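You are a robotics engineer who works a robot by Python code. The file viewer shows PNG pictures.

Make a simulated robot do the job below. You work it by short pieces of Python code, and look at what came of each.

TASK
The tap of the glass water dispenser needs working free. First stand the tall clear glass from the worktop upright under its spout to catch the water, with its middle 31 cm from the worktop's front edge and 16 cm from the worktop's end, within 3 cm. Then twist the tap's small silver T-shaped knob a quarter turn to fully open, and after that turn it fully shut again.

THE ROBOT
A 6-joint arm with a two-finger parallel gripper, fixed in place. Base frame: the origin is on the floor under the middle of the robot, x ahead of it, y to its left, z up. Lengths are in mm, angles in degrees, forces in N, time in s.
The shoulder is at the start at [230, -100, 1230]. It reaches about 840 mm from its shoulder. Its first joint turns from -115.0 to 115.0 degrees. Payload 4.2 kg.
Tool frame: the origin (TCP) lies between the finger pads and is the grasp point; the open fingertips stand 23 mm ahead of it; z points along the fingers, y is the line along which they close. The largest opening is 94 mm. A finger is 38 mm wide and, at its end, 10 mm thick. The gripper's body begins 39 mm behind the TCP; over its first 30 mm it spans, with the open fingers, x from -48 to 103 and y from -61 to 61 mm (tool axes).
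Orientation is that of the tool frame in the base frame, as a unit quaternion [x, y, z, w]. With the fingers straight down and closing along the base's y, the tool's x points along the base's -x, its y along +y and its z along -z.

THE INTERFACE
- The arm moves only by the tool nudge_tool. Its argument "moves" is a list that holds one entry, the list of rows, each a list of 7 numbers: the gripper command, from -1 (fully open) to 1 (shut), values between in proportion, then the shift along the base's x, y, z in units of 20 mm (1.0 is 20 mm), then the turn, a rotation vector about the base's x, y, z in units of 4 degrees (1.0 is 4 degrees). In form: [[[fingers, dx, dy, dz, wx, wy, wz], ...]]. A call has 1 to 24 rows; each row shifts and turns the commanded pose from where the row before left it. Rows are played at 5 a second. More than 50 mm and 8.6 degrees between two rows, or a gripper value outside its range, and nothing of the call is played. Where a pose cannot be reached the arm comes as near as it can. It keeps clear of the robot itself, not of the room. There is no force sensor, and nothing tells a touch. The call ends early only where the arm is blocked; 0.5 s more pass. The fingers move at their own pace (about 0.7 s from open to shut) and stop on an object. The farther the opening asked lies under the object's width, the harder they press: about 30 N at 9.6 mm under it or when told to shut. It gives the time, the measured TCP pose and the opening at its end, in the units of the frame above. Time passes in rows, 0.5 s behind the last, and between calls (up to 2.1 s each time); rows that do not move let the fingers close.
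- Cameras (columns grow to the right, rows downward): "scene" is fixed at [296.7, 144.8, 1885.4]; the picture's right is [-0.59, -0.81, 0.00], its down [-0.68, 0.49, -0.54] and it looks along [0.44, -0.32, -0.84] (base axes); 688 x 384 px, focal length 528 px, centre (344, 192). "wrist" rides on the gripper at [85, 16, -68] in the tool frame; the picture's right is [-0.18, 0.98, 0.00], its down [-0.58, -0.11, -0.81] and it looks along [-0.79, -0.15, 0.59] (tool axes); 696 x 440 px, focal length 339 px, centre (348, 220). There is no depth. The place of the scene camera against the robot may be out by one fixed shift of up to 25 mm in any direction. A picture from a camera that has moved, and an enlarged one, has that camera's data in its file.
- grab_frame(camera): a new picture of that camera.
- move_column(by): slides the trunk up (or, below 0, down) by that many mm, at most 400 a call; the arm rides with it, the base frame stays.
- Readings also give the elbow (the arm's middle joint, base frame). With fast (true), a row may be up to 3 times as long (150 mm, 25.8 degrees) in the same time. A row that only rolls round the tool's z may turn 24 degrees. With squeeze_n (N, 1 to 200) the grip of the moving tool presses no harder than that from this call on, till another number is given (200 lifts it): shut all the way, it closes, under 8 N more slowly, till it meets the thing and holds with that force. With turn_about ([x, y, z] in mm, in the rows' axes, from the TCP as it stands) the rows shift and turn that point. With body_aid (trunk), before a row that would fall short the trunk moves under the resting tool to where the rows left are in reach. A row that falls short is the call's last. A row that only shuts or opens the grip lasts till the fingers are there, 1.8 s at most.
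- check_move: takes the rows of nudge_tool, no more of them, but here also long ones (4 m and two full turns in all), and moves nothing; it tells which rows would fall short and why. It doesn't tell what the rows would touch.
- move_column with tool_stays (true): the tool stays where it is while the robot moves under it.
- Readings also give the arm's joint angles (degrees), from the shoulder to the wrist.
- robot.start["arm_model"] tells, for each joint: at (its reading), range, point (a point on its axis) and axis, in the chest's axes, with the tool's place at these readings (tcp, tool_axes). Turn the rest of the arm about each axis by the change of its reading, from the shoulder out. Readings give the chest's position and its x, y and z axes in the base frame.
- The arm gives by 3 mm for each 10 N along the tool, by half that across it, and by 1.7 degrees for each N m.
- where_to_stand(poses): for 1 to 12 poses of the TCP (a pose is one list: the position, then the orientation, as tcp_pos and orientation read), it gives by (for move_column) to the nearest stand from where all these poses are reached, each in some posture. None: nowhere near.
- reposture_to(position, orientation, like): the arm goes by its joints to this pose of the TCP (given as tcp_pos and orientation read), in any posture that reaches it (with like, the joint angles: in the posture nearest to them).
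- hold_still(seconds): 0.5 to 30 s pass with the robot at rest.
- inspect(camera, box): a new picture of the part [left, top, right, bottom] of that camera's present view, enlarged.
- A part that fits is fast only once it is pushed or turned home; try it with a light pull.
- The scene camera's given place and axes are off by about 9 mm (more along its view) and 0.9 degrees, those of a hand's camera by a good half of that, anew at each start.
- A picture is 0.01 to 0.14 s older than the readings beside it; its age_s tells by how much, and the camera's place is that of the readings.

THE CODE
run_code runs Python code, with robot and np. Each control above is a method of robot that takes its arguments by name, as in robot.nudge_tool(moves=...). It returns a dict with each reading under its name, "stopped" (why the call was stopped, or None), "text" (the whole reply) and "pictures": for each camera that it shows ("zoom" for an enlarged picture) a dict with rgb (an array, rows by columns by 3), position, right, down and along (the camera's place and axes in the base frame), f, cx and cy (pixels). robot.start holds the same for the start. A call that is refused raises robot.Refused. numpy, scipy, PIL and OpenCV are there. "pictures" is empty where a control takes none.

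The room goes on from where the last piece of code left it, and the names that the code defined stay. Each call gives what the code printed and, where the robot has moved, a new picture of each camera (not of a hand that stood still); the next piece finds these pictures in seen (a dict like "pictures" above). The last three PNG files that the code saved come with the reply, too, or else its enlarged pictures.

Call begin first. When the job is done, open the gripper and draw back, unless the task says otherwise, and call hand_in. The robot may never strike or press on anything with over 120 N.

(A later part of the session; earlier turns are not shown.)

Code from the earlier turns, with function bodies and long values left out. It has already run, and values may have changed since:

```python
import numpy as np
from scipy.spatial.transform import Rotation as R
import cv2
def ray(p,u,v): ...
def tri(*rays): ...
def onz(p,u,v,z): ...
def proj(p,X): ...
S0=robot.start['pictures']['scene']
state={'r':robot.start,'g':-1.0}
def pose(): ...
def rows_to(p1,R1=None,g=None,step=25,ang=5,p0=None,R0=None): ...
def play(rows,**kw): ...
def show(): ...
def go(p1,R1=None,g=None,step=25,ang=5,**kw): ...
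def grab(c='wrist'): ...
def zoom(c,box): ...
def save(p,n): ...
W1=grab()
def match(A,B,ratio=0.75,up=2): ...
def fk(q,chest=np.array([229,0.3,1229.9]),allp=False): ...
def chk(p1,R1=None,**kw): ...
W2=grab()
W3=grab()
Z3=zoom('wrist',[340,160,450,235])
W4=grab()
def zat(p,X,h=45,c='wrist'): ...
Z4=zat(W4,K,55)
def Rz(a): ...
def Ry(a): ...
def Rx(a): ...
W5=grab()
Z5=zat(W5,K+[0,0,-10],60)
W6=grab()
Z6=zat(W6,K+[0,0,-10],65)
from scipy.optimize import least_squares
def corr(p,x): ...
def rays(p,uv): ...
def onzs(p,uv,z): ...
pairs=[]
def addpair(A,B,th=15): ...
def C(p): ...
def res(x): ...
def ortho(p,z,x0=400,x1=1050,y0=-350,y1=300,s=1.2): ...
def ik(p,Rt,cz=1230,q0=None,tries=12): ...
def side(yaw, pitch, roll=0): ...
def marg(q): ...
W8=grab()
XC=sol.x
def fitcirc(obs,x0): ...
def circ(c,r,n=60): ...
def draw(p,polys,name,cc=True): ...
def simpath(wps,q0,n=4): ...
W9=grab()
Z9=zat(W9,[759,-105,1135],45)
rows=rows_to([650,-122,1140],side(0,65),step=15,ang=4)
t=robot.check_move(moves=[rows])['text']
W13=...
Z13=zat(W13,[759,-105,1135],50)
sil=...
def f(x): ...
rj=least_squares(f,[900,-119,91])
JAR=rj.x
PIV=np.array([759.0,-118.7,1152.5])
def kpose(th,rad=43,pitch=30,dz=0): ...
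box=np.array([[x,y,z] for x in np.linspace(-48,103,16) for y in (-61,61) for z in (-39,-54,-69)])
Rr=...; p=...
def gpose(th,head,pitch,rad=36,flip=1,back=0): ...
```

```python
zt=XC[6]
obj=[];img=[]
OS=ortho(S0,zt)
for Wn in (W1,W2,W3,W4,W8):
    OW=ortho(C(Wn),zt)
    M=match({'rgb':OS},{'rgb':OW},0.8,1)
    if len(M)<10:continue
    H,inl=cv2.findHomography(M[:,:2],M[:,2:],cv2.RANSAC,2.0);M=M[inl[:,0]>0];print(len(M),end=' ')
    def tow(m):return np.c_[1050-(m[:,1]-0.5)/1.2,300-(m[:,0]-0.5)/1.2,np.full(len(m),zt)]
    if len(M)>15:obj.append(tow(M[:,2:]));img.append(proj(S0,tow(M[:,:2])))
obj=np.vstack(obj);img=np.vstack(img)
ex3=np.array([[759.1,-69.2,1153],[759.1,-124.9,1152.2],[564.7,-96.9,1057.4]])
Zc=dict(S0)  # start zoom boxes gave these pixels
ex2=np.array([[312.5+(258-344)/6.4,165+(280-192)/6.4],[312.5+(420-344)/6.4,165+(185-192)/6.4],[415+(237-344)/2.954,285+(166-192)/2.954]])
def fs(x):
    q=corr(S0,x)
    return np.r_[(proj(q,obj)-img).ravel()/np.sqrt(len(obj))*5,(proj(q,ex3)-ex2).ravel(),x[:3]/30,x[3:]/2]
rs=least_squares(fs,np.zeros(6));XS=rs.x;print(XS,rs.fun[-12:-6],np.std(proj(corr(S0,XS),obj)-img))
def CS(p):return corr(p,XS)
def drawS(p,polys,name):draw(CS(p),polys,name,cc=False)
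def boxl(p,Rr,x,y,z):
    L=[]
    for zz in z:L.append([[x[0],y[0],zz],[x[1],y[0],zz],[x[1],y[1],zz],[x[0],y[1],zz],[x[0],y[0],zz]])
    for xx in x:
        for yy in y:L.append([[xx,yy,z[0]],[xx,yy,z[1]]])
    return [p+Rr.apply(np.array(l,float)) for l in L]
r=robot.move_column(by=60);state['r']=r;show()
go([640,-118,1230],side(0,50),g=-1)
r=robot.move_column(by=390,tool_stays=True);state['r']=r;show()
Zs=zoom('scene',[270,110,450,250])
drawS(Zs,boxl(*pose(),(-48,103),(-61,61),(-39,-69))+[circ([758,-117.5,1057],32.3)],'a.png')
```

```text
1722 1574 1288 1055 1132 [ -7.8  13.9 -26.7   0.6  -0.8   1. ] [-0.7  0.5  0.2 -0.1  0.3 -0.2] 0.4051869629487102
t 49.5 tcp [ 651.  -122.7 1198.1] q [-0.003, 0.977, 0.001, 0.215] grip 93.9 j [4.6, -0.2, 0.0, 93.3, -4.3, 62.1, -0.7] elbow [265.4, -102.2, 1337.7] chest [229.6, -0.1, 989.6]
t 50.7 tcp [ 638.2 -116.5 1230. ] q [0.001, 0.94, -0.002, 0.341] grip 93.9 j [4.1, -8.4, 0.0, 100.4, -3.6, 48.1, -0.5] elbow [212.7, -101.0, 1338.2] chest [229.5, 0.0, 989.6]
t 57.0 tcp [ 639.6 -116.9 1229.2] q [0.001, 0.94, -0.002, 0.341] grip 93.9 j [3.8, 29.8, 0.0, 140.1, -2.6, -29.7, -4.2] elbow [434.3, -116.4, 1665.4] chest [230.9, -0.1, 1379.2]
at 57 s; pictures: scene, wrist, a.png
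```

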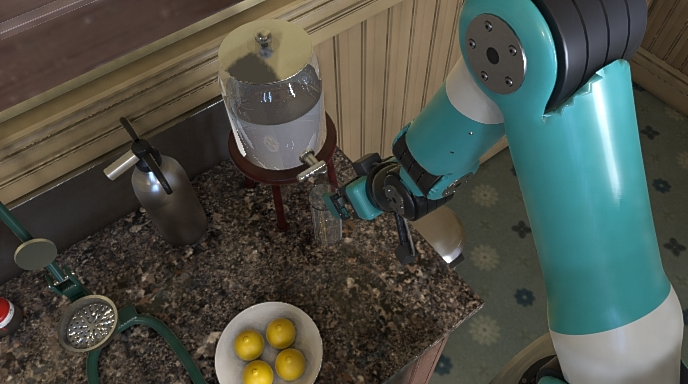

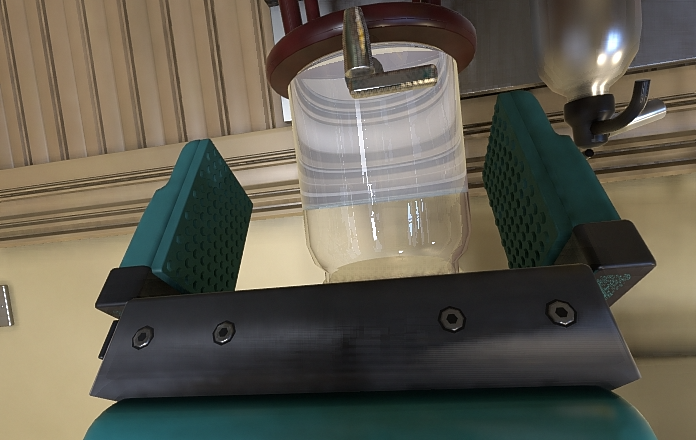

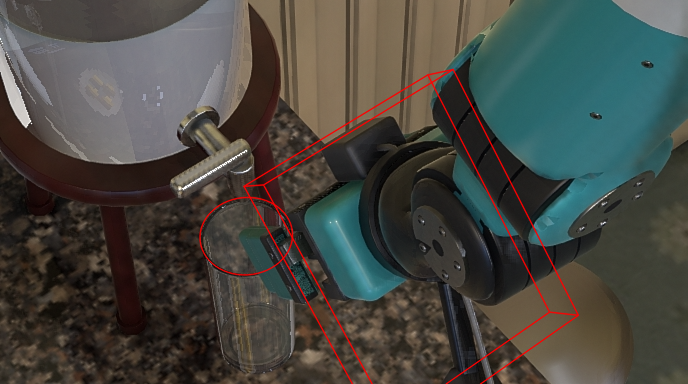

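```python
W14=grab();p,Rr=pose()
def toolray(W,u,v,p,Rr):
    o,d=ray(C(W),u,v);return Rr.inv().apply(o-p),Rr.inv().apply(d)
def onpl(o,d,k,val):return o+d*(val-o[k])/d[k]
for uv in [(128,299),(589,265)]:
    X=onpl(*toolray(W14,*uv,p,Rr),2,-39);print('rail front',X)
xr=X[0]
for uv in [(90,394),(640,378)]:print('rail back',onpl(*toolray(W14,*uv,p,Rr),0,xr))
for uv in [(208,139),(253,207),(499,94),(483,168)]:
    o,d=toolray(W14,*uv,p,Rr);print('finger',onpl(o,d,2,23),onpl(o,d,1,47*np.sign(uv[0]-350)))
for uv in [(95,308),(655,262),(110,268),(630,221)]:print('mount',onpl(*toolray(W14,*uv,p,Rr),0,19))
HB=[((-20,20),(-54,54),(-39,-60)),((-34,34),(-52,52),(-60,-92)),((-50,-20),(-18,18),(-42,-80))]
drawS(Zs,sum([boxl(p,Rr,*b) for b in HB],[]),'a.png')
```

```text
rail front [ 28.  -44.2 -39. ]
rail front [ 27.6  48.1 -39. ]
rail back [ 27.6 -44.4 -57.6]
rail back [ 27.6  47.9 -57.5]
finger [ 19.9 -46.6  23. ] [ 19.5 -47.   23.6]
finger [-18.7 -46.8  23. ] [-18.9 -47.   23.2]
finger [20.1 49.  23. ] [24.3 47.  17.3]
finger [-11.7  48.3  23. ] [-7.5 47.  19.2]
mount [ 19.  -62.  -36.4]
mount [ 19.   64.3 -35.3]
mount [ 19.  -63.1 -25. ]
mount [ 19.   64.1 -25.3]
at 57 s; pictures: a.png
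```

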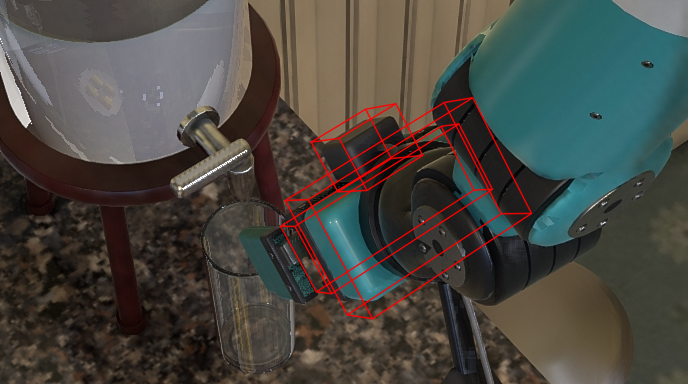

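```python
PITCH=46
def kp(th,back=0,rad=43):
    p,Rr=kpose(th,rad,PITCH);return p-Rr.apply([0,0,back]),Rr
cz=1379
simpath([(*pose(),cz)]+[(*kp(t,70),cz) for t in (80,60,30,15)]+[(*kp(0,55),cz)]+[(*kp(t),cz) for t in (-3,30,60,93)],state['r']['joint angles'])
def gcmd(w):return 1-2*w/94
def chain(wps,g,step=15,ang=5):
    p0,R0=pose();rows=[]
    for p1,R1 in wps:
        rows+=rows_to(p1,R1,g,step,ang,p0,R0);p0,R0=p1,R1
    return rows
rows=chain([kp(t,70) for t in (80,60,40,20)]+[kp(0,55)],gcmd(40),step=20,ang=5.5)
print(len(rows));t=robot.check_move(moves=[rows])['text'];print(t)
```

```text
[ 669. -103. 1203.] 1379 [ -7.  38.   0. 135.  14. -35.  20.] margin 8 elbow [ 472.  -72. 1631.] wrist [ 548.  -81. 1330.]
[ 680.  -73. 1203.] 1379 [-21.  42.   0. 127.  35. -17.  53.] margin 14 elbow [ 472.   -5. 1615.] wrist [ 573.  -11. 1330.]
[ 713.  -39. 1203.] 1379 [-29.  51.   0. 104.  47.  17.  71.] margin 25 elbow [ 487.   41. 1572.] wrist [ 652.   67. 1330.]
[ 735.  -30. 1203.] 1379 [-29.  58.   0.  87.  54.  33.  71.] margin 30 elbow [ 506.   51. 1536.] wrist [ 704.   89. 1330.]
[ 759.  -37. 1192.] 1379 [-26.  69.   0.  64.  67.  47.  65.] margin 17 elbow [ 533.   51. 1472.] wrist [ 759.   85. 1319.]
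[ 761.  -76. 1152.] 1379 [-22.  72.   0.  65.  63.  45.  69.] margin 18 elbow [ 548.   30. 1452.] wrist [ 768.   47. 1280.]
[ 738.  -81. 1152.] 1379 [-22.  58.   0.  99.  44.  11.  69.] margin 28 elbow [ 522.   20. 1532.] wrist [ 676.   25. 1280.]
[ 722.  -97. 1152.] 1379 [-15.  52.   0. 117.  32. -20.  48.] margin 30 elbow [ 516.  -21. 1567.] wrist [ 615.  -36. 1280.]
[ 716. -121. 1152.] 1379 [  6.  49.   0. 123.  -8. -36. -11.] margin 24 elbow [ 515. -129. 1582.] wrist [ 593. -127. 1280.]
19
every row is in reach
at 57 s; pictures: scene, wrist
```

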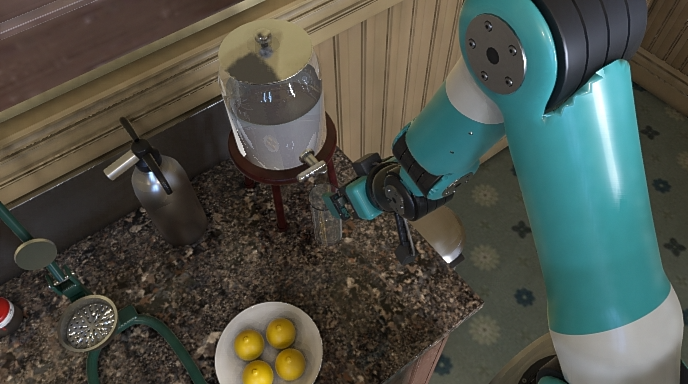

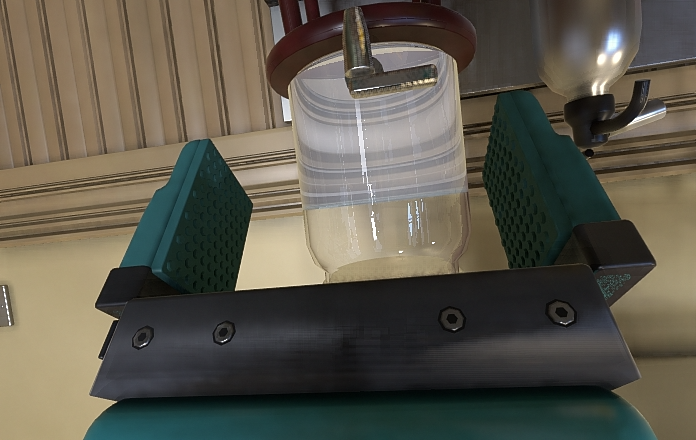

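```python
play(rows,squeeze_n=12);show()
W15=grab()
def bar(th):
    L=boxl(PIV,Rz(th),(-6.5,6.5),(-7,51),(-6.5,6.5));return L
Z15=zat(W15,PIV+[0,20,0],80);save(Z15,'a.png');draw(Z15,bar(0)+[circ([PIV[0],PIV[1],1143],11)],'b.png')
```

```text
t 61.3 tcp [ 758.4  -37.9 1192.9] q [0.657, 0.653, -0.266, 0.265] grip 40.1 j [-26.6, 68.4, 0.0, 64.7, 67.1, 47.6, 65.0] elbow [531.3, 52.4, 1473.5] chest [230.9, -0.0, 1379.1]
at 61 s; pictures: scene, wrist, a.png, b.png
```

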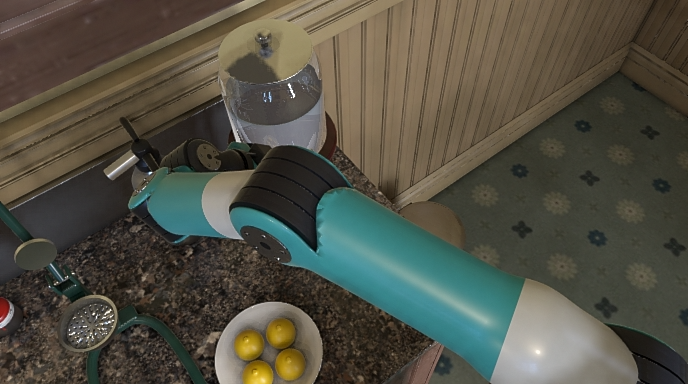

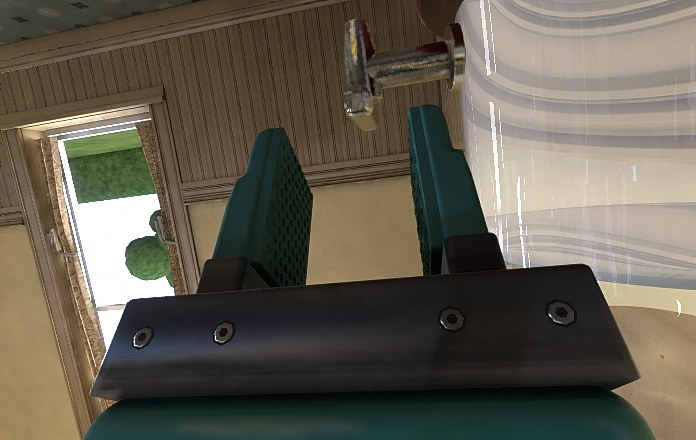

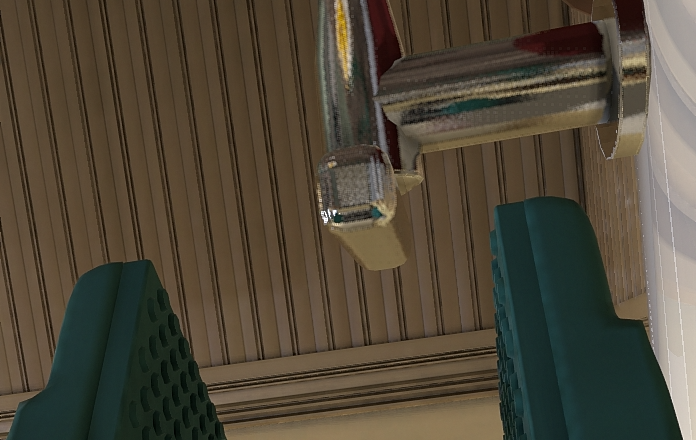

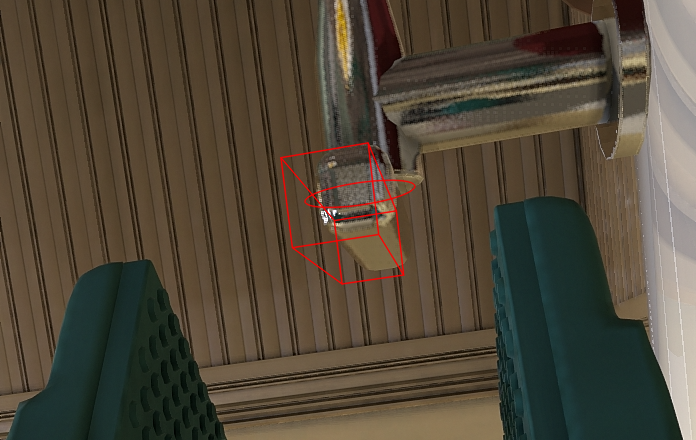

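```python
p15,R15=pose()
# hand features, seen in W14 (fingers wide open); tool frame from the reading at that time
p14=np.array([639.6,-116.9,1229.2]);R14=R.from_quat([0.001,0.94,-0.002,0.341])
Wt=dict(W14);Wt['position']=R14.inv().apply(W14['position']-p14)
for k in ('right','down','along'):Wt[k]=R14.inv().apply(W14[k])
print(Wt['position'],Wt['right']*100,Wt['along']*100)
Wt15=dict(W15);Wt15['position']=R15.inv().apply(W15['position']-p15)
for k in ('right','down','along'):Wt15[k]=R15.inv().apply(W15[k])
print(Wt15['position'],Wt15['right']*100,Wt15['along']*100)
OBS={'top':[(Z3,251,213),(Z4,294,204),(Z5,315,255),(Z6,308,207),(Z9,302,268),(Z13,264,289),(Z15,375,183)],
 'tip':[(Z3,241,68),(Z4,287,76),(Z5,322,130),(Z6,307,78),(Z9,281,52),(Z13,238,18)],
 'btip':[(Z3,510,225),(Z4,530,213),(Z5,455,203),(Z6,470,303),(Z9,535,301),(Z13,624,322),(Z15,356,187)],
 'broot':[(Z3,215,256),(Z4,262,240),(Z5,303,292),(Z6,285,240),(Z9,277,319),(Z13,218,356)]}
def handres(x,h):
    q=corr(Wt,x);xr,zs,a_,b_,yr=h
    P=np.array([[xr,-a_,zs],[xr,-b_,zs],[xr,b_,zs],[xr,a_,zs],[xr,-yr,-39],[xr,yr,-39],[19,-47,23],[-19,-47,23],[19,47,23]])
    uv=np.array([(143,337),(223,332),(452,319),(562,313),(128,299),(589,265),(208,139),(253,207),(499,94)])
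    return (proj(q,P)-uv).ravel()/1.5
def res2(x):
    out=[]
    for A,B,M in pairs:
        e=(onzs(corr(A,x),M[:,:2],x[6])-onzs(corr(B,x),M[:,2:],x[6]))[:,:2].ravel()
        out.append(e/np.sqrt(len(e))/2)
    out.append(x[:3]/3);out.append(x[3:6]/0.4);out.append(handres(x,x[7:12]))
    for nm,pts in OBS.items():
        rr=[ray(corr(p,x),u,v) for p,u,v in pts];X,_=tri(*rr)
        out+= [np.cross(X-o,d)/1.2 for o,d in rr]
    return np.concatenate(out)
s2=least_squares(res2,np.r_[XC[:7],28,-49,38,21,46]);np.set_printoptions(precision=2);print(s2.x,handres(s2.x,s2.x[7:12])*1.5)
XC=s2.x
for nm,pts in OBS.items():print(nm,tri(*[ray(C(p),u,v) for p,u,v in pts]))
```

```text
[ 85.4  15.6 -68.4] [-18.5  98.3  -0. ] [-79.2 -14.9  59.2]
[ 86.3  15.9 -69.2] [-18.3  98.3  -0.1] [-79.2 -14.6  59.3]
[ -1.28  -0.8   -0.35  -0.22  -0.29  -0.31 907.89  26.71 -47.2   38.74
  21.3   45.84] [-0.68 -0.29  0.28  0.13  0.23  0.16 -0.45 -0.04 -1.02  1.18 -0.71  0.16
  2.39 -0.98  2.01 -1.12 -0.69  0.03]
top (array([ 759.43, -119.8 , 1142.74]), [1.3, 0.9, 1.8, 0.9, 1.3, 0.4, 1.5])
tip (array([ 759.16, -119.96, 1103.13]), [1.1, 0.9, 0.8, 1.0, 0.9, 0.7])
btip (array([ 760.06,  -70.62, 1152.38]), [1.6, 0.9, 1.9, 0.5, 0.6, 0.9, 1.1])
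broot (array([ 759.  , -126.33, 1152.39]), [0.3, 0.9, 1.6, 1.5, 1.6, 1.2])
at 61 s; pictures: none, as the robot has not moved
```

```python
PIV=np.array([759.5,-119.8,1152.4])
play(chain([kp(0,20),kp(0,0)],gcmd(40),step=8));show()
W16=grab();p,Rr=pose()
def bar(th):return boxl(PIV,Rz(th),(-5.5,5.5),(-7,50.5),(-6,6))
Z16=zat(W16,PIV+[0,35,0],110);save(Z16,'a.png')
mid=[p+Rr.apply(np.array([[19,0,23],[-19,0,23],[-19,0,-20],[19,0,-20],[19,0,23.]]))]
draw(Z16,bar(0)+mid,'b.png')
```

```text
t 63.4 tcp [ 758.7  -76.2 1152.9] q [0.654, 0.657, -0.265, 0.266] grip 40.1 j [-22.4, 69.8, 0.0, 70.1, 59.4, 41.5, 71.2] elbow [545.2, 28.1, 1463.2] chest [230.9, -0.0, 1379.1]
at 63 s; pictures: scene, wrist, a.png, b.png
```

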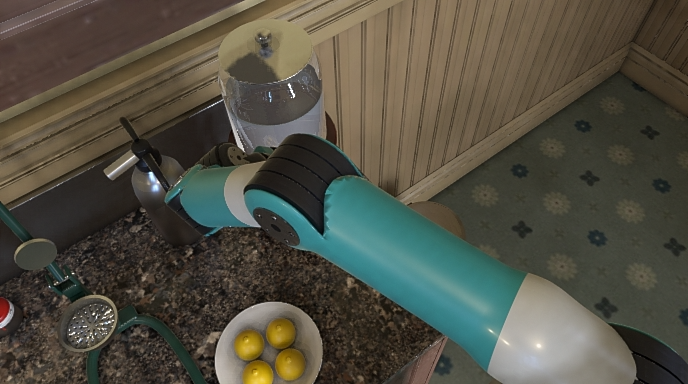

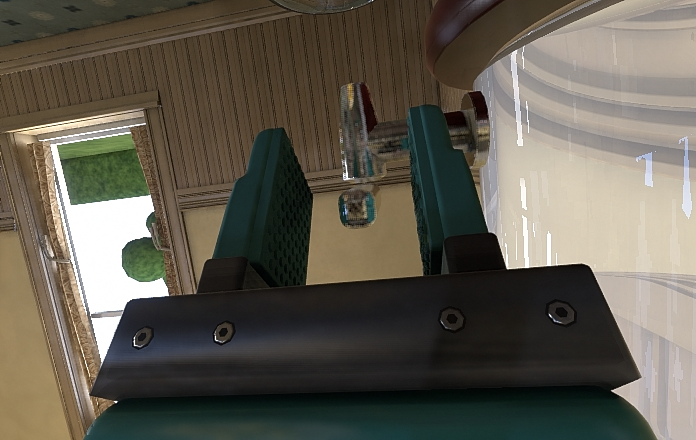

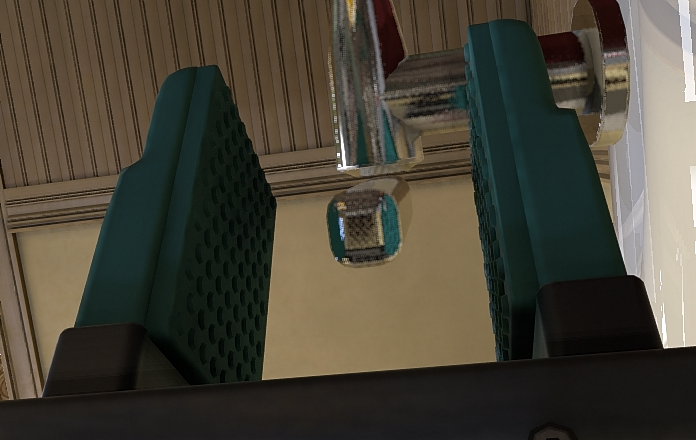

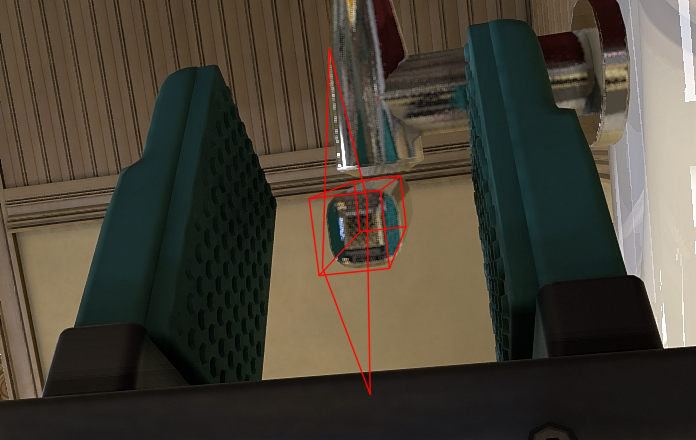

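```python
o,d=ray(C(Z16),365,228);X=onpl(o,d,1,-71.5);print(X,Rr.inv().apply(X-p))
o,d=ray(C(Z16),383,168);X=onpl(o,d,1,-119.8);print(X,Rr.inv().apply(X-p))
play([[gcmd(40),1.6/20,0,0,0,0,0]]);show()
play([[1,0,0,0,0,0,0]]*3,squeeze_n=12);show()
W17=grab();Z17=zat(W17,PIV+[0,35,0],110);save(Z17,'a.png')
p,Rr=pose()
def arc(p,a0,a1,n):
    rows=[];th=np.linspace(a0,a1,n+1)
    P=[PIV+Rz(t).apply(p-PIV) for t in th]
    for i in range(n):rows.append([1.0]+[float(x) for x in (P[i+1]-P[i])/20]+[0.0,0.0,float((th[i+1]-th[i])/4)])
    return rows
print(robot.check_move(moves=[arc(p,0,93,13)])['text'])
```

```text
[ 761.75  -71.5  1152.03] [ 3.97  3.07 -2.64]
[ 761.75 -119.8  1143.97] [-25.11   2.86  36.76]
t 64.0 tcp [ 760.5  -77.3 1152.3] q [0.654, 0.657, -0.264, 0.266] grip 40.1 j [-22.4, 70.3, 0.0, 69.1, 59.8, 41.7, 70.6] elbow [543.9, 27.8, 1463.0] chest [231.0, -0.0, 1379.1]
t 66.8 tcp [ 759.8  -75.9 1153. ] q [0.653, 0.657, -0.265, 0.266] grip 11.8 j [-22.4, 70.1, 0.0, 69.6, 59.7, 41.7, 70.8] elbow [547.1, 28.8, 1463.7] chest [230.7, 0.1, 1379.1]
every row is in reach
at 67 s; pictures: scene, wrist, a.png
```

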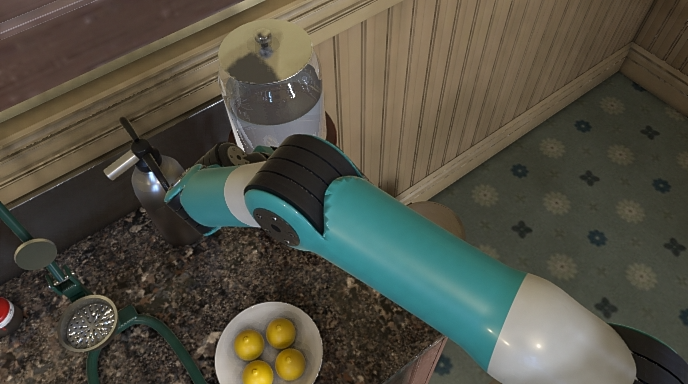

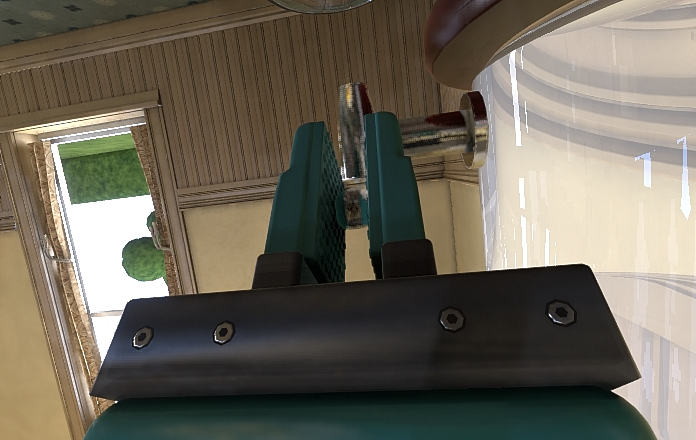

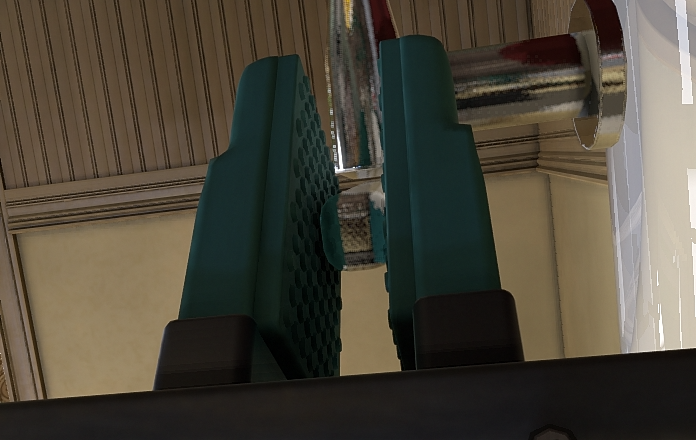

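```python
PIV=np.array([760.4,-119.8,1152.4]);P0=np.array([760.1,-76.6,1152.6]);R0k=pose()[1]
def yawnow():return np.degrees((pose()[1]*R0k.inv()).as_rotvec())
play(arc(P0,0,14,3));show();print(yawnow(),PIV+Rz(14).apply(P0-PIV))
```

```text
t 67.8 tcp [ 749.5  -77.5 1153.1] q [0.569, 0.732, -0.231, 0.295] grip 11.8 j [-22.8, 63.4, 0.0, 85.5, 50.7, 27.4, 72.4] elbow [532.9, 26.7, 1503.2] chest [230.6, 0.1, 1379.1]
[ 0.11  0.11 13.89] [ 749.66  -77.96 1152.6 ]
at 68 s; pictures: scene, wrist
```

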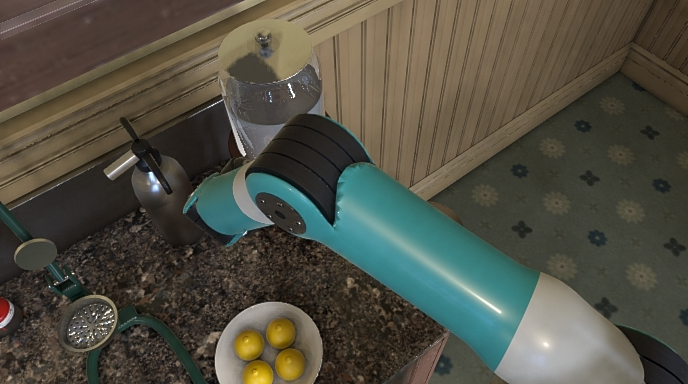

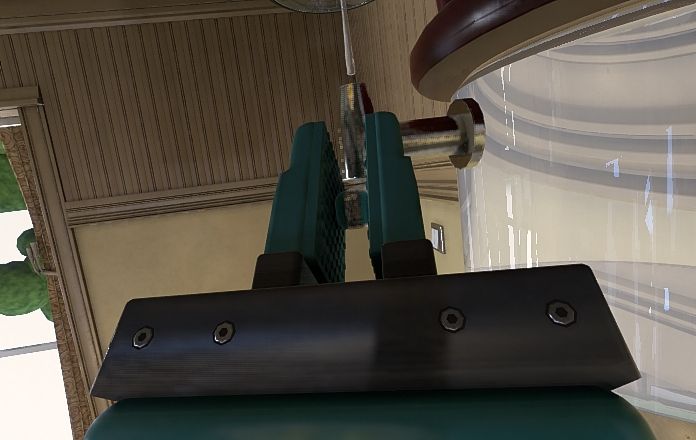

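```python
r=play(arc(P0,14,92.5,10));show();yo=yawnow();print('open',yo,PIV+Rz(92.5).apply(P0-PIV))
Wo=grab();So=zoom('scene',[270,130,390,260])
a_now=92.5 if not r['stopped'] and 'out of reach' not in r['text'] else float(yo[2])
r=play(arc(P0,a_now,6,11)+arc(P0,6,-2.5,2));show();print('shut',yawnow(),PIV+Rz(-2.5).apply(P0-PIV))
save(Wo,'a.png');save(So,'b.png')
```

```text
t 72.7 tcp [ 716.9 -121.1 1153.1] q [-0.017, 0.927, 0.006, 0.374] grip 12.9 j [5.3, 48.7, 0.0, 123.6, -6.2, -36.0, -9.0] elbow [516.0, -126.9, 1581.6] chest [230.7, 0.1, 1379.1]
open [ 0.11  0.19 91.73] [ 717.25 -121.98 1152.6 ]
t 76.2 tcp [ 761.   -75.7 1153. ] q [0.662, 0.65, -0.267, 0.26] grip 12.6 j [-22.2, 71.0, 0.0, 67.3, 60.9, 43.5, 70.0] elbow [546.8, 28.7, 1460.3] chest [229.0, 0.5, 1380.0]
shut [ 0.36  0.11 -1.45] [ 761.98  -76.63 1152.6 ]
at 76 s; pictures: scene, wrist, a.png, b.png
```

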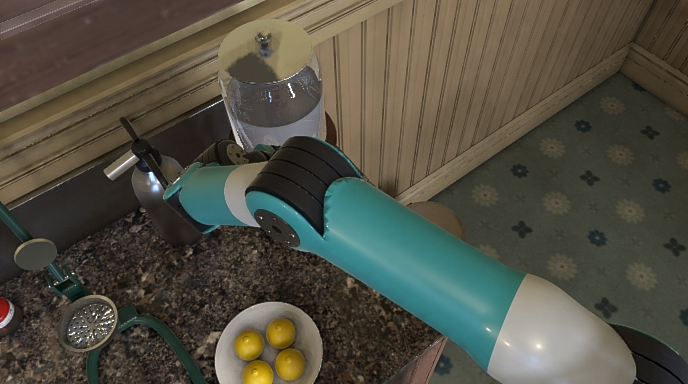

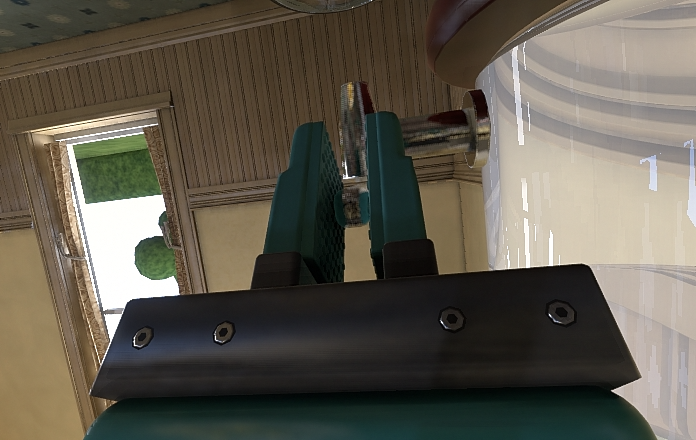

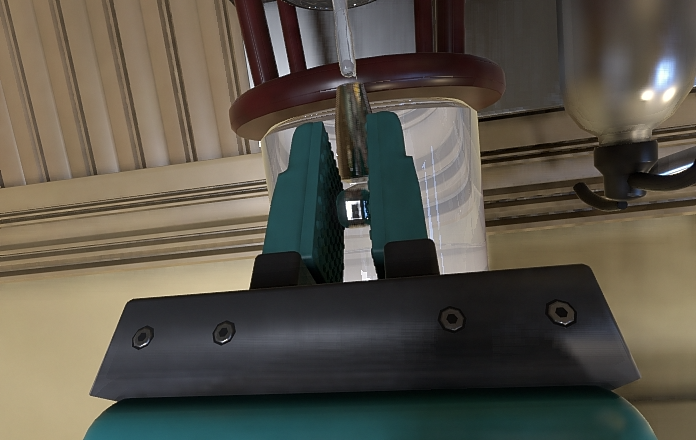

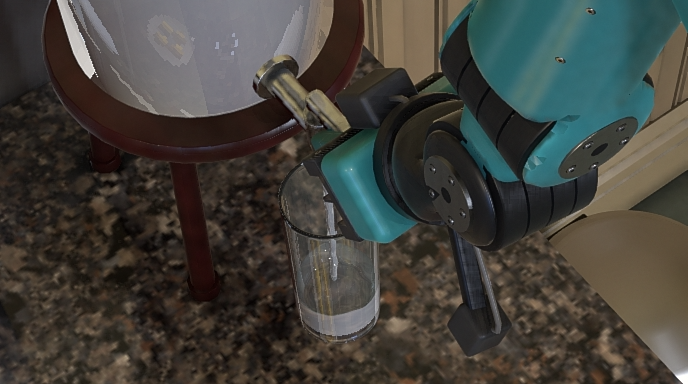

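```python
play([[gcmd(w),0,0,0,0,0,0] for w in (18,26,36,36)]);show()
W18=grab();Z18=zat(W18,PIV+[0,35,0],110);save(Z18,'a.png')
p,Rr=pose()
go(p-Rr.apply([0,0,60]),Rr,step=10)
W19=grab();Z19=zat(W19,PIV+[0,20,0],80);save(Z19,'b.png')
```

```text
t 77.4 tcp [ 762.9  -75.7 1153.3] q [0.667, 0.644, -0.27, 0.259] grip 35.7 j [-22.2, 71.5, 0.0, 66.0, 61.7, 44.1, 69.6] elbow [548.7, 31.0, 1455.2] chest [230.0, 1.6, 1380.1]
t 79.2 tcp [ 764.8  -35.6 1196. ] q [0.667, 0.644, -0.27, 0.259] grip 35.7 j [-26.5, 71.1, 0.0, 57.9, 72.1, 50.2, 59.8] elbow [538.2, 53.8, 1459.9] chest [230.0, 1.6, 1380.1]
at 79 s; pictures: scene, wrist, a.png, b.png
```

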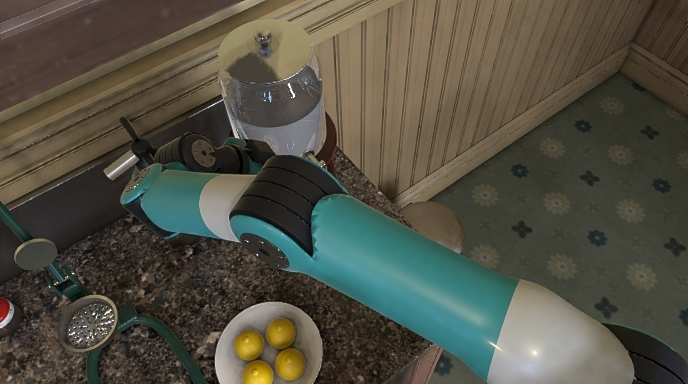

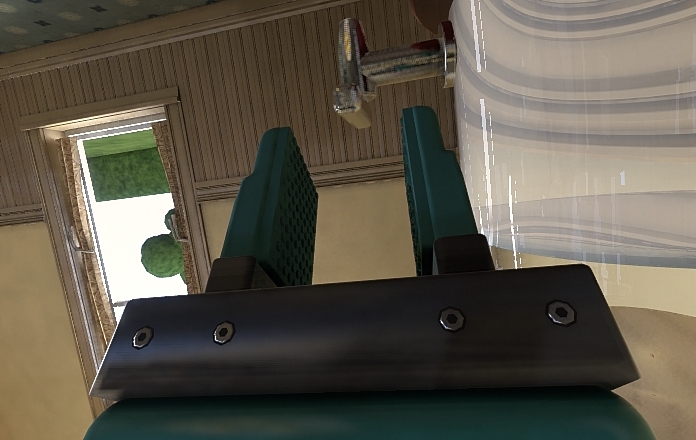

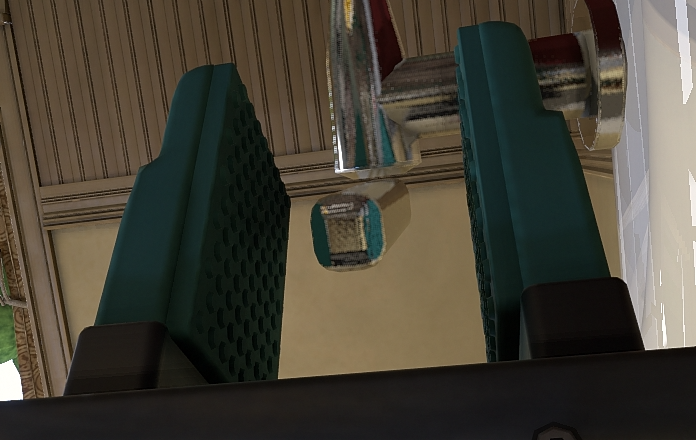

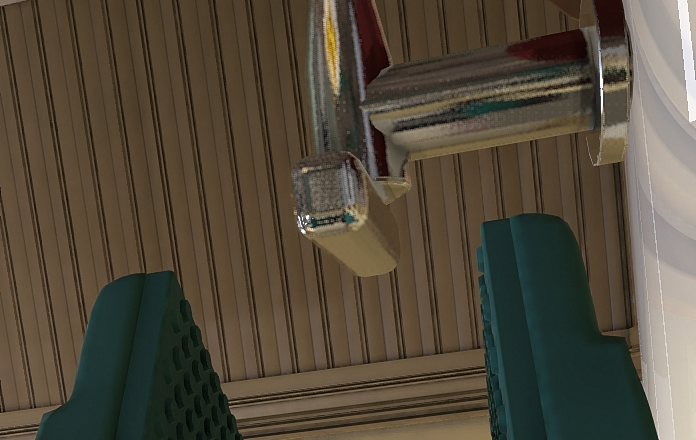

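```python
rows=chain([kp(t,75) for t in (10,30,55,80)]+[(np.array([610,-110,1215.]),side(0,75))],gcmd(36),step=20,ang=5.5)
t=robot.check_move(moves=[rows[:24]])['text'];print(len(rows),t)
if t.startswith('every'):
    play(rows);play([[-1,0,0,0,0,0,0]]*2,squeeze_n=200);show()
    r=robot.hold_still(seconds=2);state['r']=r
    W20=grab();Z20=zat(W20,[759,-105,1130],55)
    draw(Z20,bar(0),'a.png')
    save(zoom('scene',[280,135,345,195]),'b.png')
    Zg=zoom('scene',[270,130,390,260]);drawS(Zg,[circ([758,-117.5,1057],32.3)],'c.png')
```

```text
23 every row is in reach
t 85.2 tcp [ 609.4 -109.3 1215.2] q [-0.001, 0.991, 0.001, 0.131] grip 94.0 j [1.7, 28.6, 0.0, 133.0, -0.5, 3.5, -1.8] elbow [430.7, -106.7, 1668.4] chest [230.0, 1.5, 1380.1]
at 87 s; pictures: scene, wrist, a.png, b.png, c.png
```

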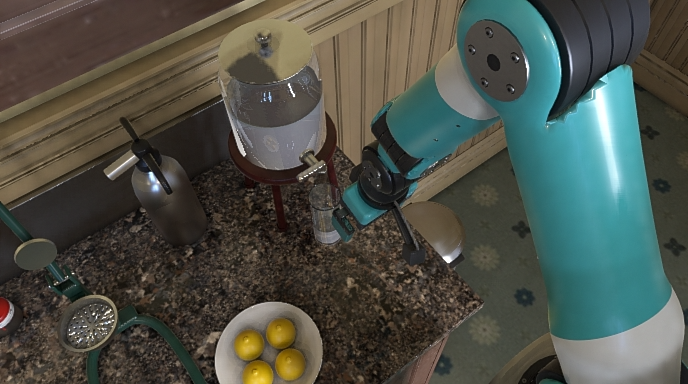

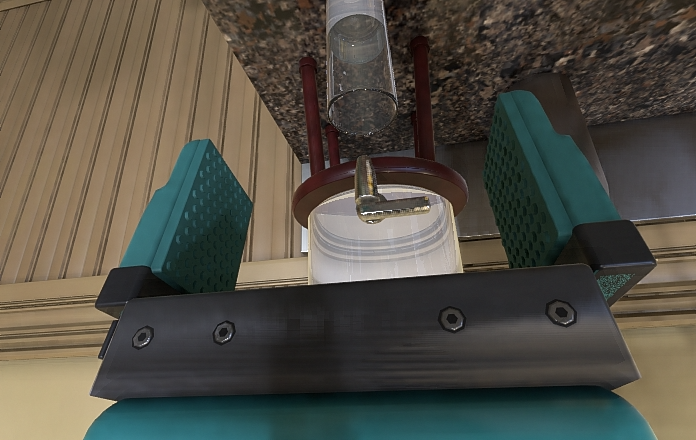

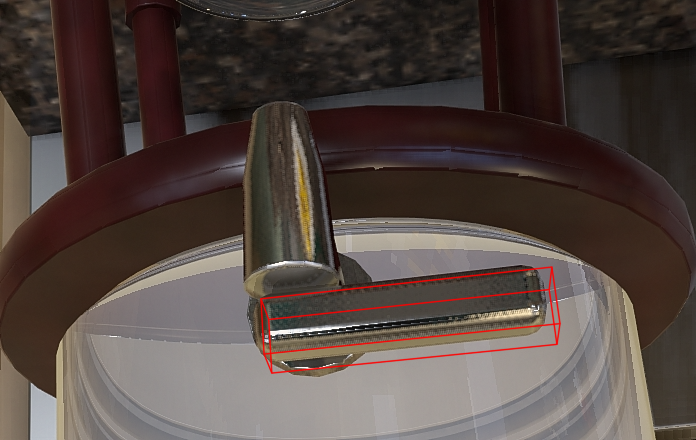

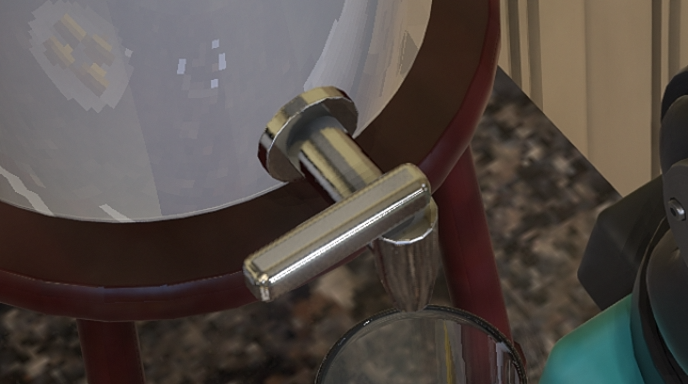

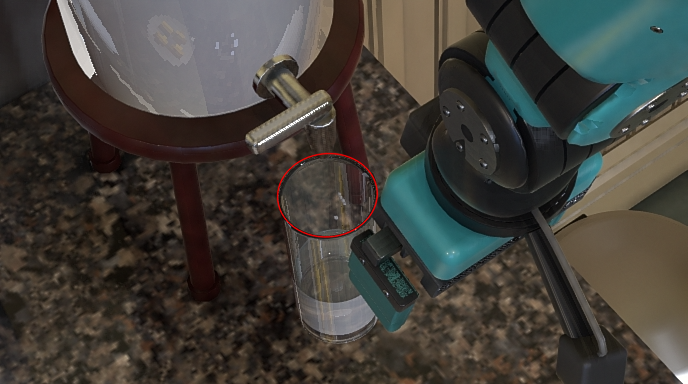

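Request:
hand_in()

```text
Handed in.
```

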